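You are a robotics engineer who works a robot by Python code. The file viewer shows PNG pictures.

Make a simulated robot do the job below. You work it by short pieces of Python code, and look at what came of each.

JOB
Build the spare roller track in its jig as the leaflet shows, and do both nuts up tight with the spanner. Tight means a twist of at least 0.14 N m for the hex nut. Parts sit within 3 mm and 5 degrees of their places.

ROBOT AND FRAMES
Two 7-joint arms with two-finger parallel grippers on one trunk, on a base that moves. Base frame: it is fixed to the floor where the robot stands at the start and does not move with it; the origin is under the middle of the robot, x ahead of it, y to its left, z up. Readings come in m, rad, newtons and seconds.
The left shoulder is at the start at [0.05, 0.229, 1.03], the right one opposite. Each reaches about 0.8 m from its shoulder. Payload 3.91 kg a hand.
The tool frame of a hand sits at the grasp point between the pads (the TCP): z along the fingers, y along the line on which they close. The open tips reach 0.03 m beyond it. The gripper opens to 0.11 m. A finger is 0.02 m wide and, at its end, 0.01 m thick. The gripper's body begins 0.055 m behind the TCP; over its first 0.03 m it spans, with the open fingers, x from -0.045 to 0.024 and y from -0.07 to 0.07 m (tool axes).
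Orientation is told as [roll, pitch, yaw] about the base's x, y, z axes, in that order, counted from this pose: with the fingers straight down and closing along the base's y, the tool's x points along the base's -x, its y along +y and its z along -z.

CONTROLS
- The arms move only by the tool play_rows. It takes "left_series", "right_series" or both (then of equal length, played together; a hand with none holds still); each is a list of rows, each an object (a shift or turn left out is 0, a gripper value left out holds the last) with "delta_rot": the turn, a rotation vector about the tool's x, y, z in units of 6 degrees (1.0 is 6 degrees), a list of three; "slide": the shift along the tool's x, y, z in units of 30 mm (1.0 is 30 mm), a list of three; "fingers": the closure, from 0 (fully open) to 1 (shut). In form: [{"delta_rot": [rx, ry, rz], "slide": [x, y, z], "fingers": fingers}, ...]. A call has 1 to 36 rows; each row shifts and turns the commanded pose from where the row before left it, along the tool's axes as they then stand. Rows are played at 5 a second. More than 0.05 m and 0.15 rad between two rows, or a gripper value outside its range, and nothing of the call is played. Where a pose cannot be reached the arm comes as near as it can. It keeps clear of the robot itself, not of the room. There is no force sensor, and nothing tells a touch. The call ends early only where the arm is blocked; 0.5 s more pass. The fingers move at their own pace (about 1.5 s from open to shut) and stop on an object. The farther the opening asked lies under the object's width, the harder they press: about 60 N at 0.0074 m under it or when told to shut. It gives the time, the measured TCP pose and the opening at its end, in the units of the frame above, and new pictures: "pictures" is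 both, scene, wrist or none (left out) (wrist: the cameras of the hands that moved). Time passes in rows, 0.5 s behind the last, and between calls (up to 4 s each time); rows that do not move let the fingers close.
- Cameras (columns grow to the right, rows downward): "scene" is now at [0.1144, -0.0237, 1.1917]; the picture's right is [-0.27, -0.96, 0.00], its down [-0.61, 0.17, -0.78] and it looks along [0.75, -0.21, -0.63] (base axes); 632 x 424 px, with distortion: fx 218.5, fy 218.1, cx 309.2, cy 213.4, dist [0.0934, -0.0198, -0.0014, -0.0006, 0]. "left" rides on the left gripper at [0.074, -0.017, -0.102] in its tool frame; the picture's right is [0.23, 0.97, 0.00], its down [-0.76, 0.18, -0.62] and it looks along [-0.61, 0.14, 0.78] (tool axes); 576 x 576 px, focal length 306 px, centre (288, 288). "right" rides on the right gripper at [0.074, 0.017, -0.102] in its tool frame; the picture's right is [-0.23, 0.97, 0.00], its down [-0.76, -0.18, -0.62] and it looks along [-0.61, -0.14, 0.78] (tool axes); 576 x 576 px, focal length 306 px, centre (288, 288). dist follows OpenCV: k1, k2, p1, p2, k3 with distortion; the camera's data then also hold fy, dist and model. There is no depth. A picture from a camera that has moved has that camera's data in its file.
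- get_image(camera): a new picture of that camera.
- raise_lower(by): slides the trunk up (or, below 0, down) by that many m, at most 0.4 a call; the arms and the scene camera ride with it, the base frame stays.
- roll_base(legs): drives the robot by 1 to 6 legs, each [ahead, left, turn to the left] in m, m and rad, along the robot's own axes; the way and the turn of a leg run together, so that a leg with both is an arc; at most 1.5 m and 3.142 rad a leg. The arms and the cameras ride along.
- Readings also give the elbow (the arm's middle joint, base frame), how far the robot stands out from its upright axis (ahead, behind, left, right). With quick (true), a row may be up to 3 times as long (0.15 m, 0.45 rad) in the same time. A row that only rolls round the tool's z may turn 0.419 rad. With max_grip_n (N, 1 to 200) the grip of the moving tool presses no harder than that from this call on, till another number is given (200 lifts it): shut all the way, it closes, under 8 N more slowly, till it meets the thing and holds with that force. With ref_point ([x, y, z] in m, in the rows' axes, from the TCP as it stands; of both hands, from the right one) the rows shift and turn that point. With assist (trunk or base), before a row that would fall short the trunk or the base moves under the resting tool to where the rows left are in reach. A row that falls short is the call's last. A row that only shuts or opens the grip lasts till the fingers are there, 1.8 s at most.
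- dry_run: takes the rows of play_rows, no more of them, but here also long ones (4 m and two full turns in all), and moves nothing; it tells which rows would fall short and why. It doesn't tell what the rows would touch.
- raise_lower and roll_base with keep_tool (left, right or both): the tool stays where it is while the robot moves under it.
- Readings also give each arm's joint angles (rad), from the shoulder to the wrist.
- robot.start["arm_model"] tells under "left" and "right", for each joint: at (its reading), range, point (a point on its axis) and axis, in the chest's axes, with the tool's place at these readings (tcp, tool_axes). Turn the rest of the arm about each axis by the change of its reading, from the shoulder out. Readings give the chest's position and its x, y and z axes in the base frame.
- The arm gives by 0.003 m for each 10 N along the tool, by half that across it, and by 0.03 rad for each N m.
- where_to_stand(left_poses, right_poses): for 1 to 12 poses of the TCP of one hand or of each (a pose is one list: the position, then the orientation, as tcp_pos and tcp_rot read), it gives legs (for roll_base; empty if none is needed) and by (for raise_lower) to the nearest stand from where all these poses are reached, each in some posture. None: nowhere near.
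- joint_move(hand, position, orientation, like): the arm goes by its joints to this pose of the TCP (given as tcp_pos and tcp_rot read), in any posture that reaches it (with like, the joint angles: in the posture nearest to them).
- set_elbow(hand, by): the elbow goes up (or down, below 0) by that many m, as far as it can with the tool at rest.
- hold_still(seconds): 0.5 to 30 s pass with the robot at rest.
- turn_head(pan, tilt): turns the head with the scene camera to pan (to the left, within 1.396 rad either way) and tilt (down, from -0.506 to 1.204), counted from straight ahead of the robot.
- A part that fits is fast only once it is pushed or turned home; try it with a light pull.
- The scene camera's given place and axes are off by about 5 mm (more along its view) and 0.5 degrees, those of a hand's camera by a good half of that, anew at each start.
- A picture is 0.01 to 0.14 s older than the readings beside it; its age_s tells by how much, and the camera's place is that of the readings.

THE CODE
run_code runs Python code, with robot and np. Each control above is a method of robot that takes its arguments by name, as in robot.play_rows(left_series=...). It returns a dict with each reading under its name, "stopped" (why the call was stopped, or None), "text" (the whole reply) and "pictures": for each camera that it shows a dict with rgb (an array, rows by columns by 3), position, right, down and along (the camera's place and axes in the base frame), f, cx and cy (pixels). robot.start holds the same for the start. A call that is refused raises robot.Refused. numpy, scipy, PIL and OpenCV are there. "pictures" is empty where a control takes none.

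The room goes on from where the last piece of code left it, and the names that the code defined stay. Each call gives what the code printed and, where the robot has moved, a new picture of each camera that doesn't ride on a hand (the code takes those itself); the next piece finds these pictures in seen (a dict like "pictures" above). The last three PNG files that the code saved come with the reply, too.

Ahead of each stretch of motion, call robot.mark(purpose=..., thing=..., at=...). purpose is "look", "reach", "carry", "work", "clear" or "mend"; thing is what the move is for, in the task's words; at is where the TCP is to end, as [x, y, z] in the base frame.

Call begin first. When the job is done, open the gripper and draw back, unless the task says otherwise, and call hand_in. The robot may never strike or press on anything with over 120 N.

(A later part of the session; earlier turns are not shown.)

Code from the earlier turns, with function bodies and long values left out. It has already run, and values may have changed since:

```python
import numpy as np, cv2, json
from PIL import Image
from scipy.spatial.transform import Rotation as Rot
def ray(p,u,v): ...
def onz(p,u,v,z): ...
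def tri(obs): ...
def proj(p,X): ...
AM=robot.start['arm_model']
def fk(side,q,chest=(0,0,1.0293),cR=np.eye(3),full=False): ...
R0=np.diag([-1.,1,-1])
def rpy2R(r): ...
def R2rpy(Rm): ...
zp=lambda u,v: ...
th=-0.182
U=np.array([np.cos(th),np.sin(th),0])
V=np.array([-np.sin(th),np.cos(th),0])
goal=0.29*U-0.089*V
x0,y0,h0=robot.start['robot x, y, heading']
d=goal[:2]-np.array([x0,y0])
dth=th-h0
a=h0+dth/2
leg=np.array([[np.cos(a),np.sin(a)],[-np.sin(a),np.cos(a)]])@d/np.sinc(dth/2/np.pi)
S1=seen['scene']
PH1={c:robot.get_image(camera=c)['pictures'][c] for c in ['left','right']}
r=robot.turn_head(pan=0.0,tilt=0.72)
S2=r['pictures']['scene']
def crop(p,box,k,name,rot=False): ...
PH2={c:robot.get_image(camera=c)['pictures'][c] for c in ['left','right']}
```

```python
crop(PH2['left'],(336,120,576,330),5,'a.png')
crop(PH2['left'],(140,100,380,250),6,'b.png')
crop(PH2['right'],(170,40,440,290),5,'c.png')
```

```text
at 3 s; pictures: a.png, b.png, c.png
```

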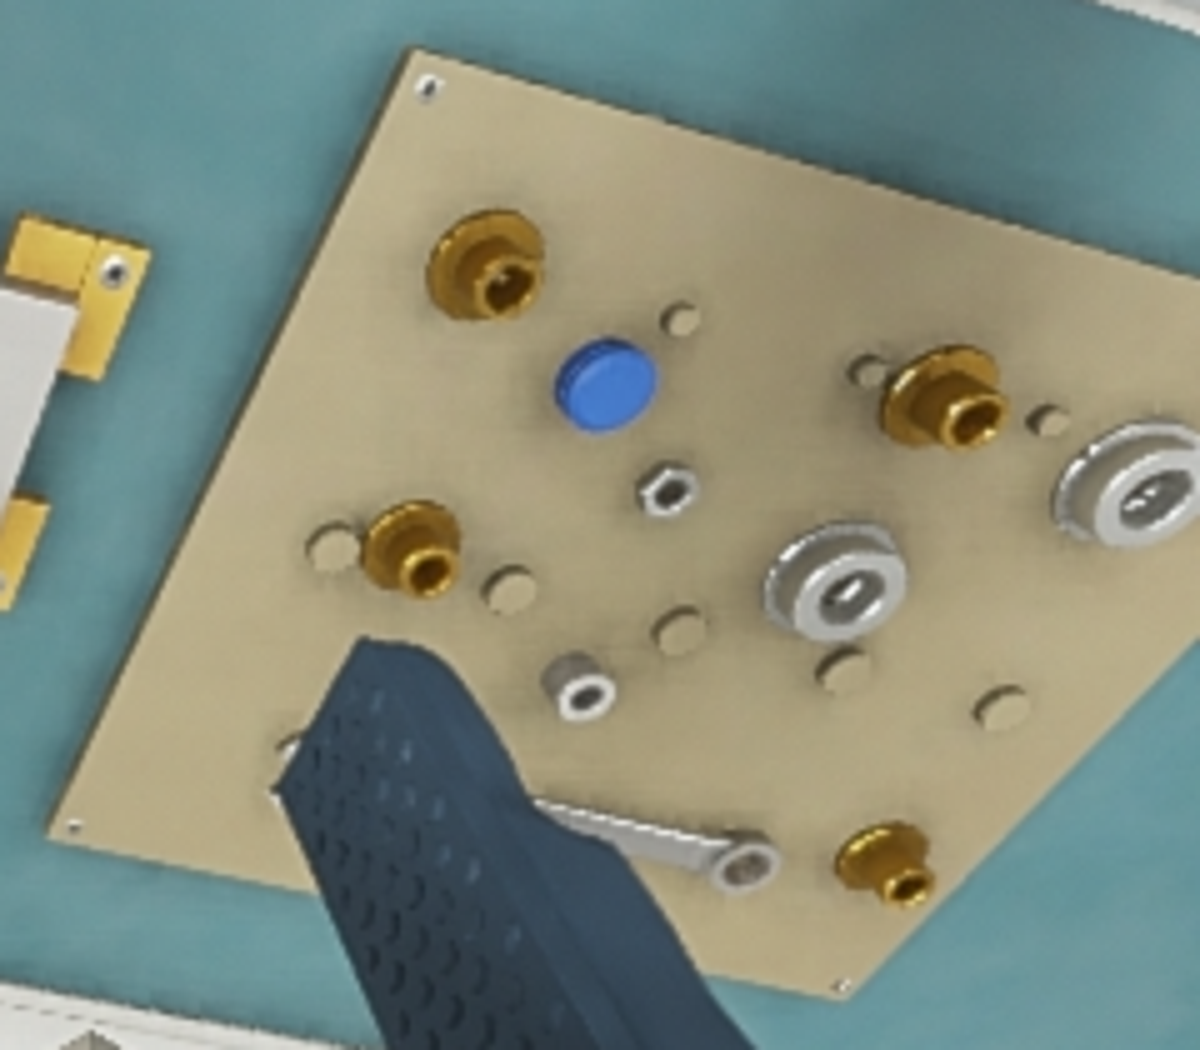

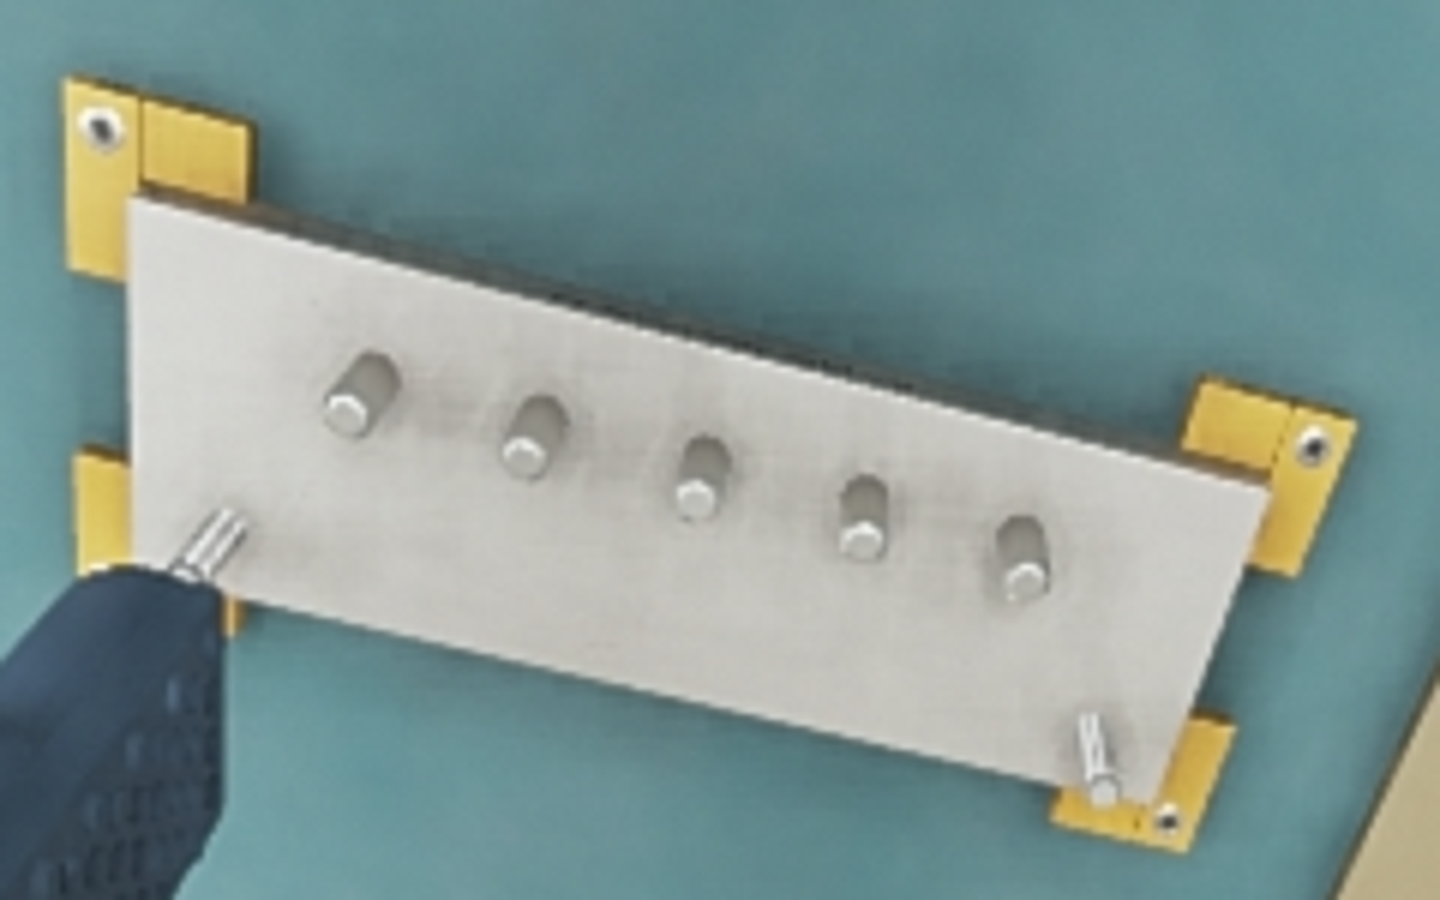

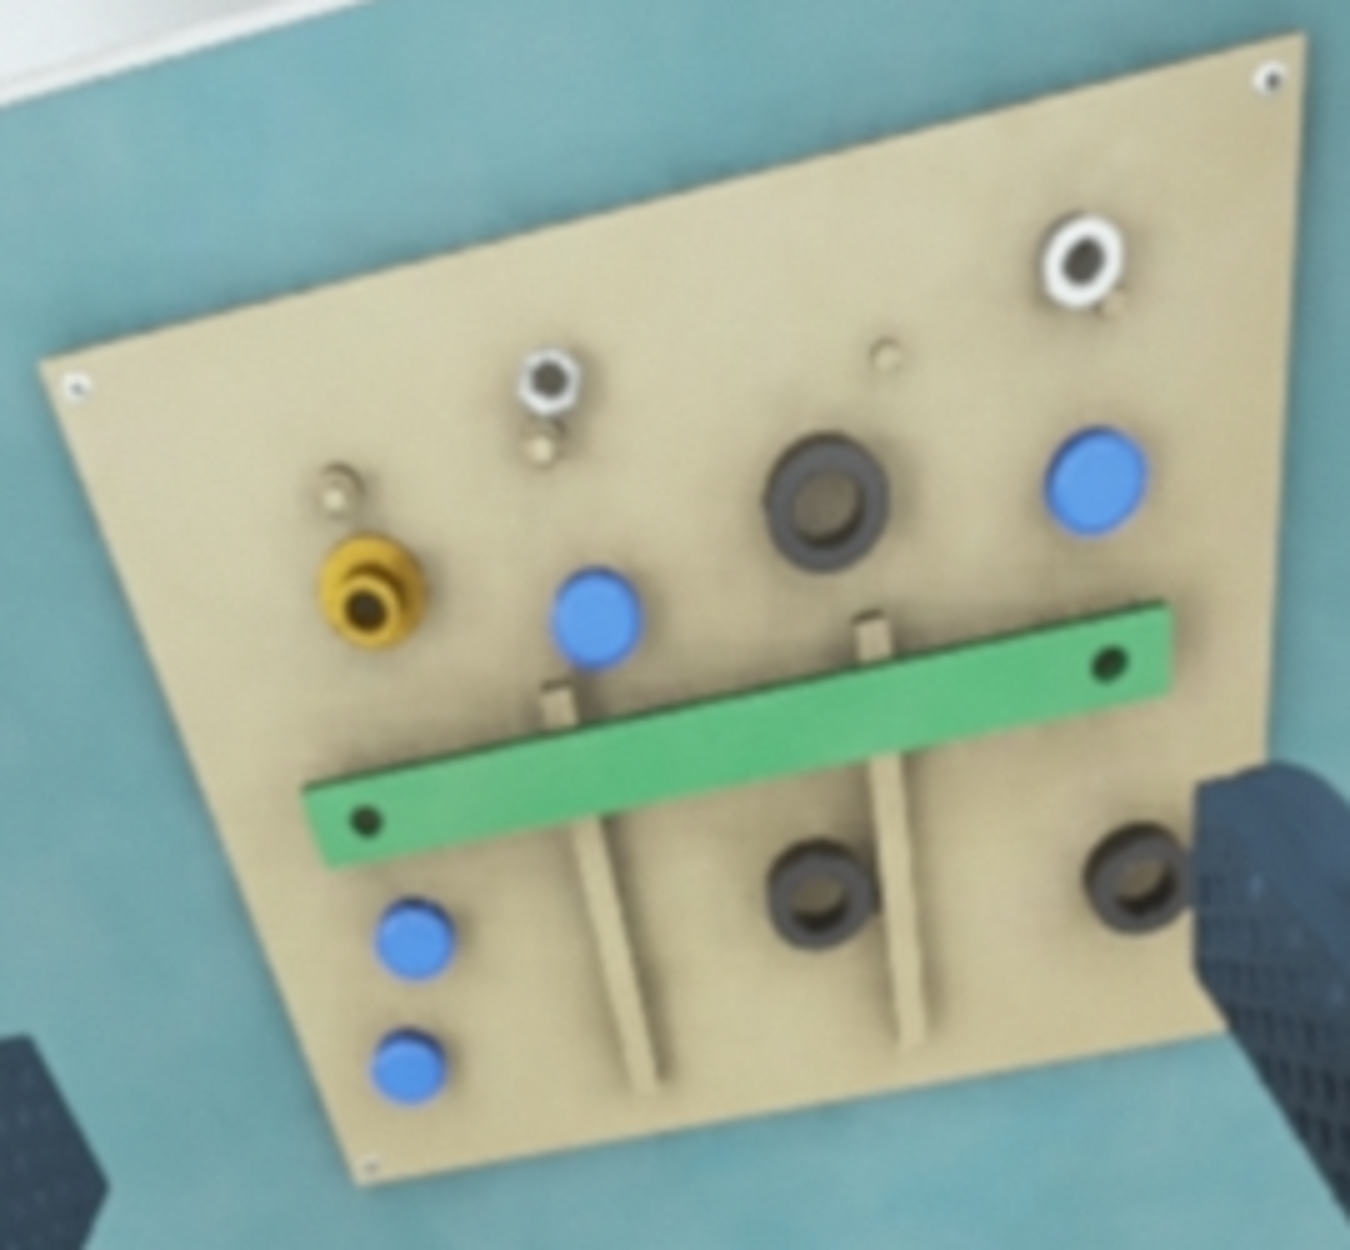

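```python
def cv(box,k,d): return {n:(box[0]+u/k,box[1]+v/k) for n,(u,v) in d.items()}
oS={};oL={};oR={}
oS.update(cv((0,180),6,dict(Lnr=(1207,573),Lnl=(52,594),Lfl=(676,77),Lfr=(1429,84),b1=(623,126),b2=(1153,254),b3=(1115,437),b4=(612,438),f1=(388,428),f2=(724,314),c1=(998,405),s1=(985,210),n1=(923,355),ring=(797,133))))
oS.update(cv((370,180),6,dict(Rnl=(298,585),Rnr=(1423,615),Rfl=(86,90),Rfr=(806,82),k1=(205,145),k2=(483,171),k3=(597,388),c2=(349,370),c3=(776,363),c4=(851,199),c5=(814,125),b5=(1048,390),s2=(441,490),n2=(911,518),rl=(311,260),rr=(968,264))))
oS.update(cv((230,195),9,dict(Jnl=(122,480),Jnr=(1320,485),Jfl=(218,186),Jfr=(1235,188),Pnl=(168,424),Pnr=(1281,429),Pfl=(243,178),Pfr=(1215,180),p1=(400,270),p2=(562,270),p3=(723,271),p4=(884,272),p5=(1046,272),t1=(287,120),t2=(1160,122))))
oL.update(cv((336,120),5,dict(Lnr=(428,88),Lfr=(74,827),Lfl=(841,987),b3=(508,288),b2=(429,573),b4=(973,420),b1=(908,886),c1=(611,391),n1=(670,492),s1=(586,697),f2=(851,594),f1=(1156,496),ring=(747,868))))
oL.update(cv((140,100),6,dict(Jnr=(101,128),Jnl=(1312,446),Jfl=(1168,821),Pnr=(131,196),Pnl=(1271,490),Pfl=(1160,806),p5=(346,412),p4=(523,457),p3=(695,498),p2=(862,540),p1=(1026,581),t1=(1104,792))))
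oR.update(cv((170,40),5,dict(Rnl=(1271,79),Rnr=(76,387),Rfr=(371,1167),s2=(1082,261),n2=(549,380),k3=(826,505),c2=(1094,483),c3=(595,622),b5=(366,611),rl=(1109,664),rr=(366,821),k2=(817,900),k1=(1135,884),c4=(413,944),c5=(407,1072))))
crop(PH2['left'],(0,20,140,240),5,'a.png')
crop(PH2['right'],(440,70,576,210),7,'b.png')
H=-0.178; Rw=Rot.from_euler('z',H).as_matrix(); Ow=np.array([0.2678,-0.1378,0])
toW=lambda X:(np.array(X)-Ow)@Rw
toB=lambda X:np.array(X)@Rw.T+Ow
for n in oS:
    obs=[(S2,*oS[n])]+([(PH2['left'],*oL[n])] if n in oL else [])+([(PH2['right'],*oR[n])] if n in oR else [])
    if len(obs)>1:
        X,e=tri(obs); print(n,toW(X),e)
```

```text
Lnr [0.326  0.1806 0.8676] [0.0026, 0.0026]
Lfl [0.5612 0.4697 0.863 ] [0.0028, 0.0028]
Lfr [0.5489 0.1749 0.8711] [0.0029, 0.0029]
b1 [0.5022 0.4369 0.8844] [0.0023, 0.0023]
b2 [0.434  0.232  0.8861] [0.0027, 0.0027]
b3 [0.3601 0.2136 0.8844] [0.0027, 0.0027]
b4 [0.364  0.3489 0.8823] [0.0024, 0.0024]
f1 [0.3724 0.4155 0.8779] [0.0027, 0.0027]
f2 [0.4172 0.3564 0.8767] [0.0027, 0.0027]
c1 [0.3799 0.2583 0.8755] [0.0026, 0.0026]
s1 [0.4638 0.3013 0.8789] [0.0027, 0.0027]
n1 [0.4022 0.2916 0.8732] [0.0024, 0.0024]
ring [0.5149 0.3944 0.8717] [0.0028, 0.0028]
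Rnl [ 0.3189 -0.1756  0.8751] [0.0017, 0.0017]
Rnr [ 0.3144 -0.4365  0.8793] [0.0018, 0.0018]
Rfr [ 0.5369 -0.4397  0.8783] [0.001, 0.001]
k1 [ 0.4908 -0.2062  0.8852] [0.0003, 0.0003]
k2 [ 0.4731 -0.2913  0.8887] [0.0008, 0.0008]
k3 [ 0.3756 -0.2758  0.889 ] [0.0009, 0.0009]
c2 [ 0.3866 -0.2144  0.8832] [0.0008, 0.0008]
c3 [ 0.3895 -0.3336  0.8853] [0.0013, 0.0013]
c4 [ 0.4623 -0.4021  0.8852] [0.0011, 0.0011]
c5 [ 0.5019 -0.4162  0.8853] [0.001, 0.001]
b5 [ 0.3714 -0.3848  0.8958] [0.0017, 0.0017]
s2 [ 0.3404 -0.2172  0.888 ] [0.0014, 0.0014]
n2 [ 0.3363 -0.3321  0.8853] [0.0018, 0.0018]
rl [ 0.4251 -0.2147  0.8928] [0.0013, 0.0013]
rr [ 0.421  -0.4011  0.8955] [0.0014, 0.0014]
Jnl [0.3822 0.1247 0.8677] [0.0023, 0.0023]
Jnr [ 0.3767 -0.12    0.8719] [0.0036, 0.0036]
Jfl [0.4726 0.1227 0.8688] [0.0029, 0.0029]
Pnl [0.3905 0.1165 0.8757] [0.0031, 0.0031]
Pnr [ 0.3854 -0.1126  0.8791] [0.0037, 0.0037]
Pfl [0.464  0.115  0.8792] [0.0043, 0.0043]
p1 [0.412  0.0685 0.8993] [0.0029, 0.0029]
p2 [0.4109 0.0345 0.9002] [0.0029, 0.0029]
p3 [0.4099 0.0009 0.9007] [0.003, 0.003]
p4 [ 0.4095 -0.0327  0.9006] [0.003, 0.003]
p5 [ 0.4082 -0.066   0.9018] [0.003, 0.003]
t1 [0.4487 0.0959 0.9097] [0.0023, 0.0023]
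at 3 s; pictures: a.png, b.png
```

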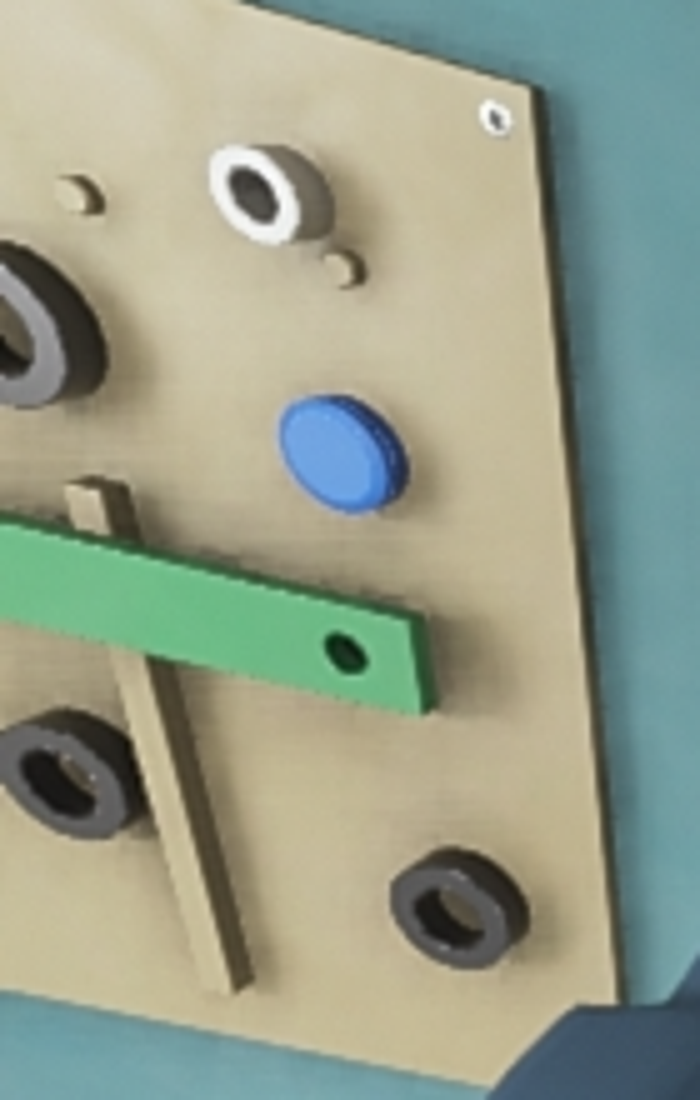

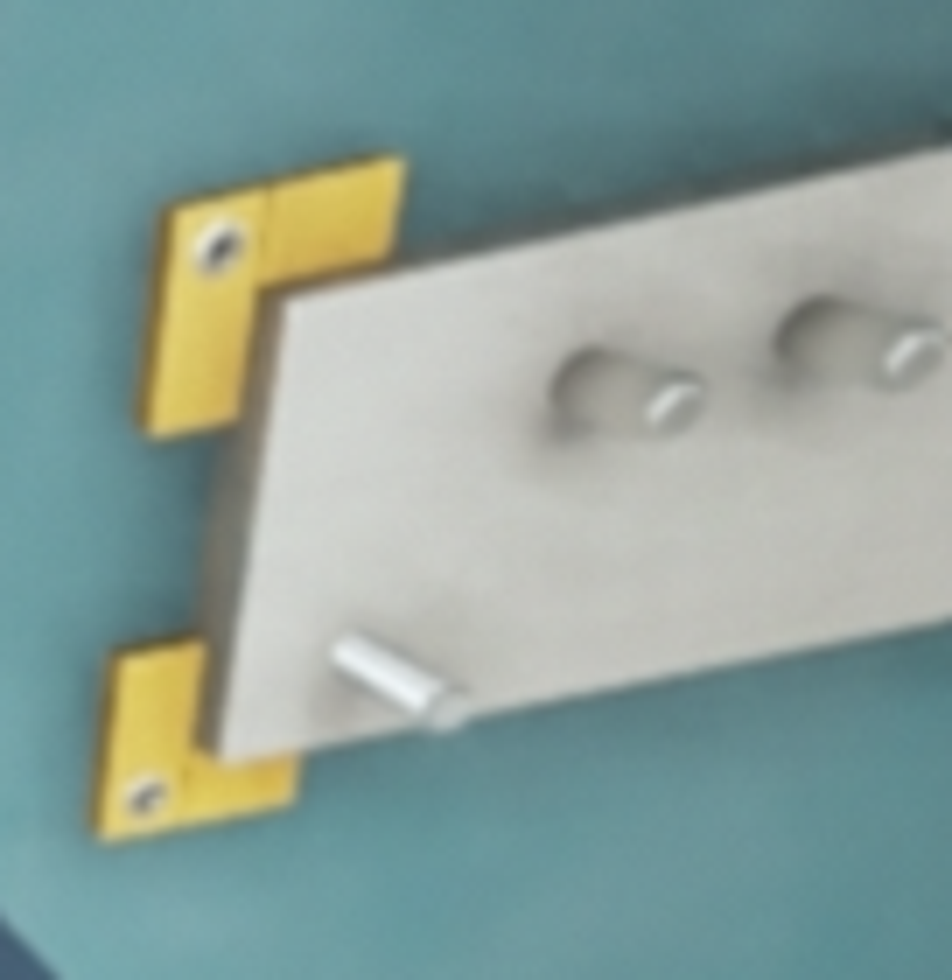

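```python
from scipy.optimize import least_squares
oL.update(cv((0,20),5,dict(Rnl=(495,118),s2=(252,194),c2=(332,453),rl=(346,653),k1=(449,913),k2=(57,778))))
oR.update(cv((440,70),7,dict(Jnr=(219,246),Jfr=(147,797),Pnr=(285,300),Pfr=(219,764),p5=(678,404),p4=(913,356),t2=(449,709))))
def camRT(p):
    Rc=np.stack([p['right'],p['down'],p['along']],1); u,_,vt=np.linalg.svd(Rc); Rc=u@vt
    return Rw.T@Rc,toW(p['position'])
def projc(p,Rc,tc,X):
    c=(np.atleast_2d(X)-tc)@Rc; x=c[:,0]/c[:,2];y=c[:,1]/c[:,2]
    if p.get('dist') is not None:
        k1,k2,p1,p2,k3=p['dist']; r2=x*x+y*y; g=1+k1*r2+k2*r2*r2
        x,y=x*g+2*p1*x*y+p2*(r2+2*x*x),y*g+p1*(r2+2*y*y)+2*p2*x*y
    return np.stack([p['f']*x+p['cx'],p.get('fy',p['f'])*y+p['cy']],1)
def adj(Rc,tc,d): return Rc@Rot.from_rotvec(d[3:]).as_matrix(),tc+Rc@d[:3]
views=[dict(cam='scene',p=S2,obs=oS,s=0.4),dict(cam='left',p=PH2['left'],obs=oL,s=0.4),dict(cam='right',p=PH2['right'],obs=oR,s=0.4)]
def grp(n):
    if n[0] in 'LR': return 'scr'
    if n=='ring': return n
    return n[0]
def BA(views,verbose=True,X0=None):
    names=sorted({n for v in views for n in v['obs']}); gs=sorted({grp(n) for n in names})
    x0=[np.zeros(18),np.zeros(6*len(views)),np.full(len(gs),0.88)]
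    xy=[]
    for n in names:
        v=[v for v in views if n in v['obs']][0]; xy+=list(toW(onz(v['p'],*v['obs'][n],0.88))[:2])
    x0=np.concatenate(x0+[xy]); cams=['scene','left','right']; RT=[camRT(v['p']) for v in views]
    def unpack(x):
        m=x[:18].reshape(3,6); dv=x[18:18+6*len(views)].reshape(-1,6); k=18+6*len(views); z=dict(zip(gs,x[k:k+len(gs)])); xy=x[k+len(gs):].reshape(-1,2)
        return m,dv,z,{n:np.array([*xy[i],z[grp(n)]]) for i,n in enumerate(names)}
    def res(x):
        m,dv,z,X=unpack(x); out=[(m/np.array([[.004]*3+[.006]*3,[.002]*3+[.004]*3,[.002]*3+[.004]*3])).ravel(),(dv/np.array([.0007]*3+[.001]*3)).ravel()]
        for v,(Rc,tc),d in zip(views,RT,dv):
            Rc,tc=adj(*adj(Rc,tc,m[cams.index(v['cam'])]),d); ns=list(v['obs'])
            out.append(((projc(v['p'],Rc,tc,[X[n] for n in ns])-np.array([v['obs'][n] for n in ns]))/v['s']).ravel())
        return np.concatenate(out)
    s=least_squares(res,x0,x_scale=0.001,loss='soft_l1'); m,dv,z,X=unpack(s.x)
    if verbose:
        print('cost',s.cost,len(s.fun));print(m);print(dv);print({k:round(v,4) for k,v in z.items()})
        print('sd z',np.sqrt(np.diag(np.linalg.inv(s.jac.T@s.jac)))[18+6*len(views):][:len(gs)])
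    return dict(zip(cams,m)),dv,z,X
MNT,dv,ZZ,XX=BA(views)
for n in XX: print(n,XX[n])
```

```text
cost 26.004645399298305 232
[[-0.0022  0.0007  0.0018  0.0016 -0.004   0.0066]
 [-0.0004  0.0001 -0.001  -0.0018 -0.0029 -0.0035]
 [ 0.     -0.0001  0.0004  0.0004 -0.0019 -0.001 ]]
[[-0.0001  0.      0.      0.     -0.0001  0.0001]
 [-0.      0.     -0.0001 -0.0001 -0.0001 -0.0002]
 [ 0.     -0.      0.      0.     -0.0001 -0.0001]]
{'J': np.float64(0.8687), 'P': np.float64(0.8769), 'b': np.float64(0.8873), 'c': np.float64(0.8766), 'f': np.float64(0.8823), 'k': np.float64(0.8805), 'n': np.float64(0.8772), 'p': np.float64(0.9019), 'r': np.float64(0.8862), 'ring': np.float64(0.8759), 's': np.float64(0.8817), 'scr': np.float64(0.8691), 't': np.float64(0.9092)}
sd z [0.0042 0.0042 0.0041 0.0042 0.0043 0.0041 0.0042 0.004  0.0041 0.0049 0.0041 0.0042 0.0039]
Jfl [0.4737 0.124  0.8687]
Jfr [ 0.4704 -0.121   0.8687]
Jnl [0.3825 0.1253 0.8687]
Jnr [ 0.379  -0.1199  0.8687]
Lfl [0.5573 0.4645 0.8691]
Lfr [0.552  0.1773 0.8691]
Lnl [0.3294 0.4676 0.8691]
Lnr [0.326  0.181  0.8691]
Pfl [0.4665 0.118  0.8769]
Pfr [ 0.4631 -0.113   0.8769]
Pnl [0.3907 0.1175 0.8769]
Pnr [ 0.3874 -0.1123  0.8769]
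Rfl [ 0.5447 -0.1762  0.8691]
Rfr [ 0.5435 -0.443   0.8691]
Rnl [ 0.3207 -0.1736  0.8691]
Rnr [ 0.3167 -0.44    0.8691]
b1 [0.501  0.4352 0.8873]
b2 [0.4341 0.2326 0.8873]
b3 [0.3595 0.2132 0.8873]
b4 [0.3627 0.3455 0.8873]
b5 [ 0.3746 -0.3867  0.8873]
c1 [0.38   0.2587 0.8766]
c2 [ 0.3888 -0.2133  0.8766]
c3 [ 0.3929 -0.3345  0.8766]
c4 [ 0.4671 -0.4044  0.8766]
c5 [ 0.5075 -0.4189  0.8766]
f1 [0.3712 0.4119 0.8823]
f2 [0.4151 0.3527 0.8823]
k1 [ 0.4931 -0.2041  0.8805]
k2 [ 0.4777 -0.2915  0.8805]
k3 [ 0.3784 -0.2755  0.8805]
n1 [0.401  0.2899 0.8772]
n2 [ 0.3387 -0.3328  0.8772]
p1 [0.4116 0.0692 0.9019]
p2 [0.411  0.0355 0.9019]
p3 [0.4103 0.002  0.9019]
p4 [ 0.4099 -0.0313  0.9019]
p5 [ 0.409  -0.0645  0.9019]
ring [0.5129 0.3919 0.8759]
rl [ 0.4284 -0.2132  0.8862]
rr [ 0.4255 -0.4038  0.8862]
s1 [0.4629 0.3005 0.8817]
s2 [ 0.3425 -0.2159  0.8817]
t1 [0.4498 0.097  0.9092]
t2 [ 0.447  -0.0935  0.9092]
at 3 s; pictures: none, as the robot has not moved
```

```python
from scipy.interpolate import CubicSpline
from scipy.spatial.transform import Slerp
DEG=np.pi/180
def Ryaw(y,tx=0,ty=0): return Rot.from_rotvec([tx,ty,0]).as_matrix()@Rot.from_euler('z',y).as_matrix()@R0
def readW(r,s): return toW(r[s+'_tcp_pos']),Rw.T@rpy2R(r[s+'_tcp_rot'])
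CMD={'left':dict(p=np.array([0.3513,0.0285,1.1547]),yaw=0.,tilt=np.zeros(2),g=0.11),'right':dict(p=np.array([0.3527,-0.3265,1.1657]),yaw=0.,tilt=np.zeros(2),g=0.11)}
def st(c): return np.array([*c['p'],c['yaw'],*c['tilt'],c['g']])
def Rst(s): return Ryaw(s[3],s[4],s[5])
def g2f(g): return float(np.clip(1-g/0.11,0,1))
def rounded(pts,rad):
    pts=[np.array(p,float) for p in pts]; out=[pts[0]]
    for i in range(1,len(pts)-1):
        a,b,c=pts[i-1:i+2]; la,lc=np.linalg.norm(a-b),np.linalg.norm(c-b)
        ri=rad[i-1] if np.ndim(rad) else rad; ra,rc=(ri if np.ndim(ri) else (ri,ri))
        A=b+(a-b)*min(ra/la,1 if i==1 else .5); C=b+(c-b)*min(rc/lc,1 if i==len(pts)-2 else .5)
        out+=[(1-t)**2*A+2*t*(1-t)*b+t*t*C for t in np.linspace(0,1,15)]
    out.append(pts[-1]); out=np.array(out)
    s=np.r_[0,np.cumsum(np.linalg.norm(np.diff(out,axis=0),axis=1))]
    return out,s
def prof(n,ramp=2.5):
    t=np.arange(n)+.5; v=np.minimum(1,np.minimum(t,n-t)/ramp); return np.cumsum(v)/v.sum()
def path(s0,pts,yaw=None,g=None,tilt=None,rad=0.04,step=0.042,n=None,yw=(0,1),gw=(0,1),ramp=2.5):
    P,s=rounded([s0[:3]]+list(pts),rad); y1=s0[3] if yaw is None else yaw; g1=s0[6] if g is None else g; t1=s0[4:6] if tilt is None else np.array(tilt)
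    k=n or 1
    while True:
        u=prof(k,ramp); fr=lambda w:np.clip((u-w[0])/(w[1]-w[0]),0,1)
        out=np.column_stack([np.interp(u*s[-1],s,P[:,i]) for i in range(3)]+[s0[3]+(y1-s0[3])*fr(yw)]+[s0[4+i]+(t1[i]-s0[4+i])*fr(yw) for i in range(2)]+[s0[6]+(g1-s0[6])*fr(gw)])
        d=np.diff(np.vstack([s0,out]),axis=0)
        if np.linalg.norm(d[:,:3],axis=1).max()<=step and np.linalg.norm(d[:,3:6],axis=1).max()<=0.145: return list(out)
        k+=1
def torows(s0,seq):
    rows=[];a=s0
    for b in seq:
        Ra,Rb=Rst(a),Rst(b)
        rows.append(dict(slide=[float(x) for x in Ra.T@(b[:3]-a[:3])/0.03],delta_rot=[float(x) for x in Rot.from_matrix(Ra.T@Rb).as_rotvec()/(6*DEG)],fingers=g2f(b[6]))); a=b
    return rows
def cur(s): return st(CMD[s])
def setc(s,v): CMD[s]=dict(p=v[:3].copy(),yaw=float(v[3]),tilt=v[4:6].copy(),g=float(v[6]))
LOG=[]; last={}
def series(seqs):
    n=max(len(v) for v in seqs.values())
    seqs={s:list(v)+[v[-1]]*(n-len(v)) for s,v in seqs.items()}
    return seqs,{s+'_series':torows(cur(s),v) for s,v in seqs.items()}
def dry(**seqs):
    seqs,kw=series(seqs); return robot.dry_run(**kw)['text']
def play(grip=None,pics='wrist',**seqs):
    seqs,kw=series(seqs)
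    if grip: kw['max_grip_n']=grip
    r=robot.play_rows(pictures=pics,**kw)
    for s,v in seqs.items():
        setc(s,v[-1]); p,Rm=readW(r,s); e=Rot.from_matrix(Rm@Rst(v[-1]).T).as_rotvec()
        ent=dict(side=s,cmd=v[-1].copy(),p=p,R=Rm,q=np.array(r[s+'_joint angles']),open=r[s+'_opening'],pic=r['pictures'].get(s),t=r['t'],chest=r['chest position'],i=len(LOG))
        LOG.append(ent); last[s]=ent
        print(f"#{ent['i']} {s} t={r['t']} n={len(v)} cmd",v[-1][:3],round(v[-1][3]/DEG,1),'err mm',np.round((p-v[-1][:3])*1e3,1),'mrad',np.round(e*1e3,1),'open',ent['open'],'q',np.round(ent['q'],2),'chest z',r['chest position'][2],'elbow',np.round(toW(r[s+'_elbow']),2))
    if r['stopped']: print('STOPPED',r['stopped'],r['text'])
    last['r']=r
    return r
def mark(purpose,thing,p): robot.mark(purpose=purpose,thing=thing,at=[round(float(x),4) for x in toB(p[:3])])
sl=path(cur('left'),[[*XX['b3'][:2],1.06],[*XX['b3'][:2],0.96]],yaw=90*DEG,g=0.034,rad=0.1)
sr=path(cur('right'),[[*XX['b5'][:2],1.06],[*XX['b5'][:2],0.96]],yaw=-90*DEG,g=0.034,rad=0.1)
print(len(sl),len(sr)); print(dry(left=sl,right=sr))
for s,ps in dict(left=['b3','p4','b1','t2','f1'],right=['b5','p1','c5','t1']).items():
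    seq=[np.array([*XX[n][:2],0.905,(90 if s=='left' else -90)*DEG,0,0,0.03]) for n in ps]
    print(dry(**{s:seq}))
```

```text
14 14
every row is in reach
every row is in reach
right hand would fall short: row 2, 3, 4 (row 2: joint 1, 2 at its end (1 is at the shoulder); short by 0.17 m and 0.0 rad; another posture of the arm reaches the last pose; with assist the robot looks for a place from which the rows are in reach)
at 3 s; pictures: scene
```

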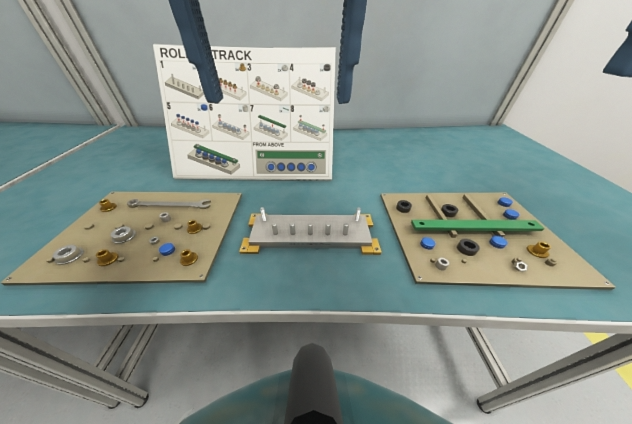

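```python
def ik(side,p,Rt,q0,cz=1.03,ez=None,w=0.02):
    rg=np.array(AM[side]['range']); mid=rg.mean(1); half=(rg[:,1]-rg[:,0])/2
    def res(q):
        pp,Rr,pts,_=fk(side,q,(0,0,cz),full=True)
        o=[(pp-p)*10,Rot.from_matrix(Rr@Rt.T).as_rotvec()*3,w*((q-mid)/half)**3]
        if ez is not None: o.append([(pts[3][2]-ez)])
        return np.concatenate(o)
    s=least_squares(res,np.clip(q0,rg[:,0]+1e-3,rg[:,1]-1e-3),bounds=(rg[:,0],rg[:,1]))
    pp,Rr,pts,_=fk(side,s.x,(0,0,cz),full=True)
    return s.x,np.linalg.norm(pp-p),pts[3]
for cz in (1.03,1.12):
  for s,ps,q0 in [('left',['b3','p1','p5','b1','t2','f1'],[1.7,.9,-1.3,1.5,-1,1.6,-.6]),('right',['b5','p5','p1','c5','t1','s2'],[1.7,.9,1.3,1.5,1,1.6,-.6])]:
    for n in ps:
        for z in (0.9,0.97):
            q,e,el=ik(s,np.array([*XX[n][:2],z]),Ryaw((90 if s=='left' else -90)*DEG),q0,cz)
            print(cz,s,n,z,np.round(q,2),round(e,4),np.round(el,2))
```

```text
1.03 left b3 0.9 [ 1.92  1.01 -1.75  2.19 -1.35  1.56 -0.41] 0.0 [0.22 0.48 1.09]
1.03 left b3 0.97 [ 2.13  0.97 -1.75  2.11 -1.16  1.65 -0.45] 0.0 [0.21 0.47 1.13]
1.03 left p1 0.9 [ 1.92  0.47 -1.79  1.85 -1.29  1.44 -0.25] 0.0 [0.32 0.35 1.12]
1.03 left p1 0.97 [ 2.08  0.46 -1.78  1.78 -1.12  1.52 -0.32] 0.0 [0.3  0.35 1.17]
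1.03 left p5 0.9 [ 1.89  0.06 -1.75  1.53 -1.24  1.43 -0.15] 0.0 [0.35 0.23 1.12]
1.03 left p5 0.97 [ 2.05  0.05 -1.73  1.46 -1.08  1.5  -0.22] 0.0 [0.33 0.22 1.17]
1.03 left b1 0.9 [ 1.83  1.09 -1.75  1.36 -1.46  1.64 -1.31] 0.0 [0.21 0.49 1.07]
1.03 left b1 0.97 [ 2.03  1.03 -1.85  1.28 -1.38  1.75 -1.33] 0.0 [0.21 0.49 1.1 ]
1.03 left t2 0.9 [ 1.85 -0.06 -1.74  1.27 -1.25  1.48 -0.28] 0.0 [0.35 0.19 1.11]
1.03 left t2 0.97 [ 2.   -0.08 -1.74  1.19 -1.1   1.56 -0.34] 0.0 [0.33 0.18 1.16]
1.03 left f1 0.9 [ 1.65  1.46 -1.46  1.95 -1.49  1.74 -1.07] 0.0 [0.1  0.54 1.04]
1.03 left f1 0.97 [ 2.    1.41 -1.62  1.88 -1.38  1.9  -1.07] 0.0 [0.11 0.53 1.06]
1.03 right b5 0.9 [ 1.38 -0.4   1.15  2.07  1.59  1.98  3.  ] 0.0313 [ 0.34 -0.12  0.98]
1.03 right b5 0.97 [ 1.55 -0.4   1.1   2.    1.41  2.01  3.  ] 0.0284 [ 0.34 -0.13  1.03]
1.03 right p5 0.9 [ 2.46 -0.4   2.57  2.32  1.51  1.05  3.  ] 0.1898 [ 0.25 -0.12  1.24]
1.03 right p5 0.97 [ 2.63 -0.4   2.57  2.38  1.43  1.05  3.  ] 0.1985 [ 0.21 -0.12  1.27]
1.03 right p1 0.9 [ 2.4  -0.4   2.57  2.28  1.54  1.22  3.  ] 0.2888 [ 0.26 -0.12  1.23]
1.03 right p1 0.97 [ 2.05  0.03 -1.73  1.43 -1.08  1.51 -0.23] 0.0 [ 0.33 -0.22  1.17]
1.03 right c5 0.9 [ 1.76 -0.33  1.65  1.78  1.57  1.52  3.  ] 0.0768 [ 0.34 -0.15  1.09]
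1.03 right c5 0.97 [ 1.61 -0.27  1.22  1.71  1.57  1.93  3.  ] 0.0899 [ 0.35 -0.16  1.05]
1.03 right t1 0.9 [ 2.3  -0.4   2.57  2.11  1.6   1.26  3.  ] 0.3073 [ 0.28 -0.12  1.21]
1.03 right t1 0.97 [ 2.49 -0.4   2.57  2.2   1.51  1.27  3.  ] 0.3143 [ 0.24 -0.12  1.25]
1.03 right s2 0.9 [ 1.52 -0.4   1.31  2.09  1.48  2.01  3.  ] 0.1634 [ 0.34 -0.13  1.02]
1.03 right s2 0.97 [ 1.71 -0.4   1.27  2.04  1.28  2.01  3.  ] 0.1653 [ 0.34 -0.13  1.08]
1.12 left b3 0.9 [ 1.6   1.02 -1.72  2.2  -1.63  1.47 -0.38] 0.0 [0.23 0.48 1.12]
1.12 left b3 0.97 [ 1.85  1.01 -1.74  2.2  -1.41  1.54 -0.4 ] 0.0 [0.22 0.48 1.17]
1.12 left p1 0.9 [ 1.68  0.48 -1.79  1.86 -1.53  1.38 -0.2 ] 0.0 [0.33 0.35 1.15]
1.12 left p1 0.97 [ 1.87  0.48 -1.79  1.86 -1.34  1.42 -0.24] 0.0 [0.32 0.35 1.2 ]
1.12 left p5 0.9 [ 1.66  0.06 -1.77  1.55 -1.47  1.38 -0.1 ] 0.0 [0.36 0.23 1.14]
1.12 left p5 0.97 [ 1.84  0.06 -1.75  1.54 -1.29  1.42 -0.13] 0.0 [0.35 0.23 1.2 ]
1.12 left b1 0.9 [ 1.55  1.1  -1.64  1.37 -1.56  1.49 -1.3 ] 0.0 [0.21 0.5  1.12]
1.12 left b1 0.97 [ 1.77  1.1  -1.73  1.37 -1.49  1.61 -1.3 ] 0.0 [0.21 0.5  1.15]
1.12 left t2 0.9 [ 1.62 -0.06 -1.74  1.28 -1.47  1.42 -0.24] 0.0 [0.36 0.19 1.13]
1.12 left t2 0.97 [ 1.8  -0.06 -1.74  1.28 -1.3   1.46 -0.26] 0.0 [0.35 0.19 1.19]
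1.12 left f1 0.9 [ 1.22  1.47 -1.3   1.97 -1.63  1.51 -1.08] 0.0 [0.1  0.54 1.11]
1.12 left f1 0.97 [ 1.55  1.47 -1.41  1.97 -1.52  1.69 -1.08] 0.0 [0.1  0.54 1.12]
1.12 right b5 0.9 [ 1.9  -0.4   2.03  2.1   1.55  1.16  3.  ] 0.0243 [ 0.33 -0.12  1.21]
1.12 right b5 0.97 [ 1.36 -0.4   1.2   2.07  1.63  1.95  3.  ] 0.0332 [ 0.34 -0.13  1.07]
1.12 right p5 0.9 [ 2.18 -0.4   2.57  2.18  1.65  1.04  3.  ] 0.1817 [ 0.3  -0.12  1.27]
1.12 right p5 0.97 [ 2.4  -0.4   2.57  2.3   1.54  1.05  3.  ] 0.1878 [ 0.26 -0.12  1.32]
1.12 right p1 0.9 [ 2.1  -0.4   2.57  2.09  1.68  1.21  3.  ] 0.2806 [ 0.31 -0.12  1.25]
1.12 right p1 0.97 [ 2.34 -0.4   2.57  2.25  1.56  1.22  3.  ] 0.2873 [ 0.27 -0.12  1.31]
1.12 right c5 0.9 [ 1.93 -0.22  2.16  1.79  1.57  1.    3.  ] 0.061 [ 0.34 -0.18  1.22]
1.12 right c5 0.97 [ 1.81 -0.32  1.78  1.8   1.57  1.39  3.  ] 0.073 [ 0.34 -0.15  1.19]
1.12 right t1 0.9 [ 2.   -0.4   2.57  1.9   1.74  1.22  3.  ] 0.2948 [ 0.32 -0.12  1.23]
1.12 right t1 0.97 [ 2.24 -0.4   2.57  2.07  1.62  1.25  3.  ] 0.3051 [ 0.29 -0.12  1.29]
1.12 right s2 0.9 [ 2.31 -0.4   2.57  2.37  1.58  0.82  3.  ] 0.0724 [ 0.28 -0.12  1.3 ]
1.12 right s2 0.97 [ 1.46 -0.4   1.33  2.1   1.54  2.01  3.  ] 0.1629 [ 0.34 -0.13  1.09]
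at 3 s; pictures: none, as the robot has not moved
```

```python
sl=path(cur('left'),[[*XX['b3'][:2],1.04],[*XX['b3'][:2],0.955]],yaw=90*DEG,g=0.036,rad=(((0.15,0.08)),),ramp=2)
mark('reach','brass bush',[*XX['b3'][:2],0.905])
r=play(left=sl)
Image.fromarray(last['left']['pic']['rgb']).resize((1152,1152),Image.BICUBIC).save('a.png')
```

```text
#0 left t=6.7 n=13 cmd [0.3595 0.2132 0.955 ] 90.0 err mm [ 0.7 -0.1  0.4] mrad [ 1.  -3.  -3.8] open 0.0359 q [ 2.24  0.96 -1.94  2.13 -1.16  1.54 -0.48] chest z 1.0301 elbow [0.21 0.47 1.14]
at 7 s; pictures: scene, a.png
```

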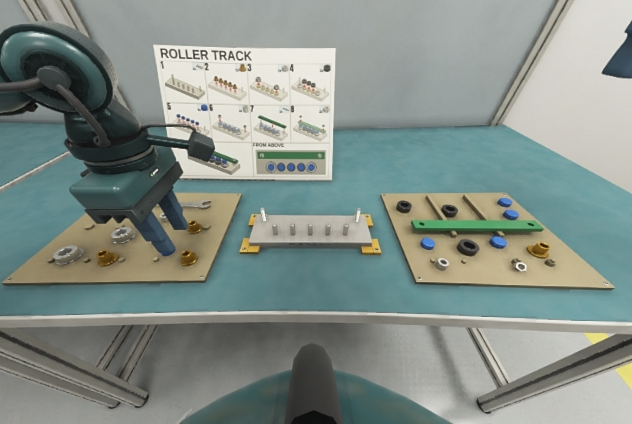

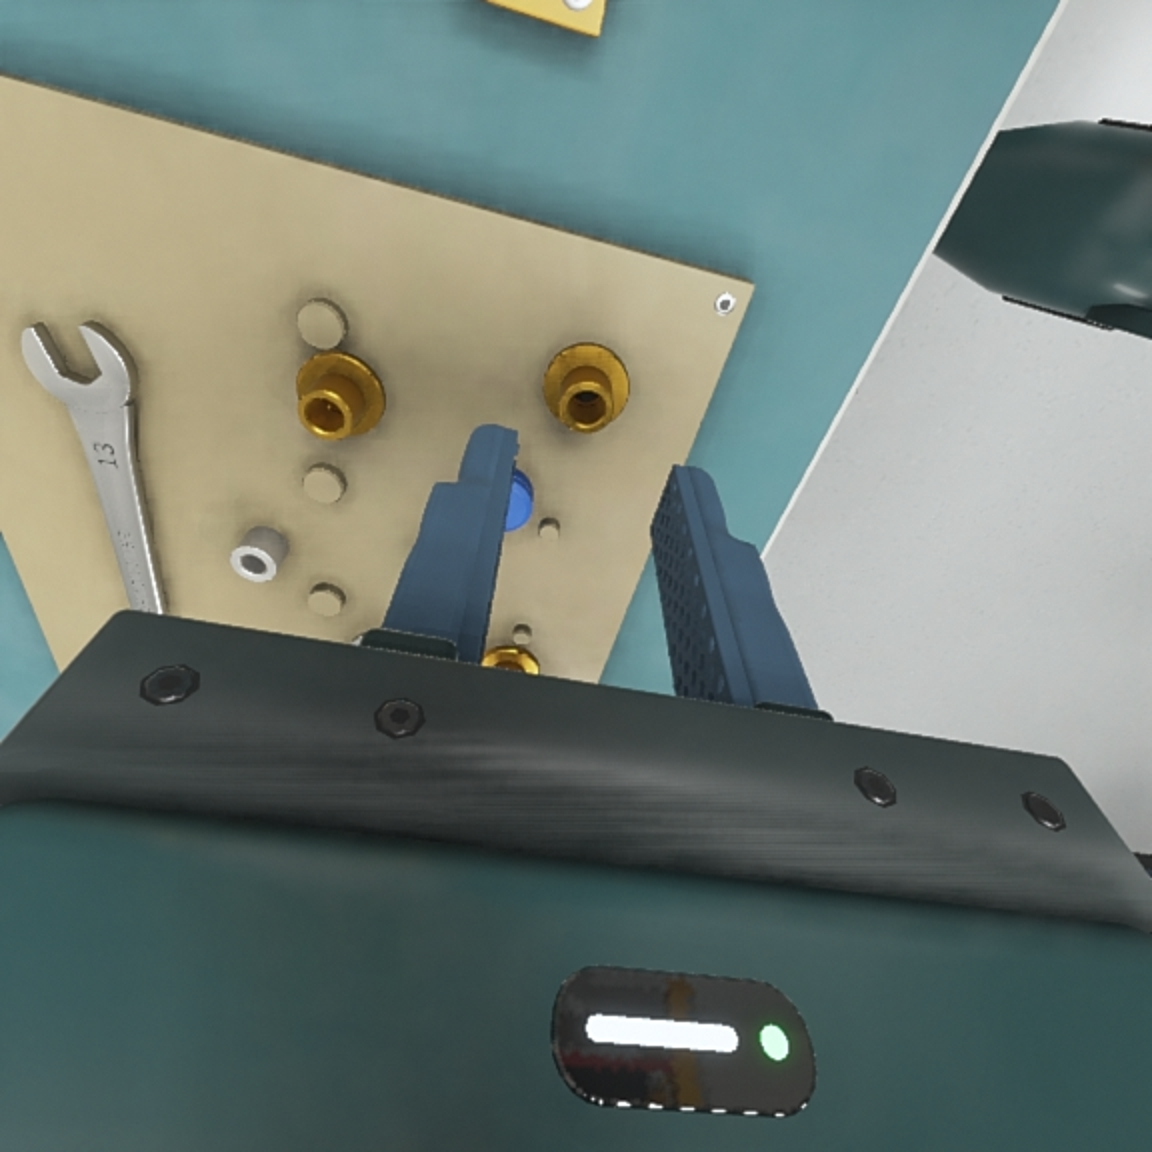

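```python
S3=seen['scene']
crop(S3,(148,38,342,184),8,'a.png')
pl=last['left']['pic']
crop(pl,(220,130,390,290),8,'b.png')
crop(pl,(0,135,210,320),6,'c.png')
```

```text
at 7 s; pictures: a.png, b.png, c.png
```

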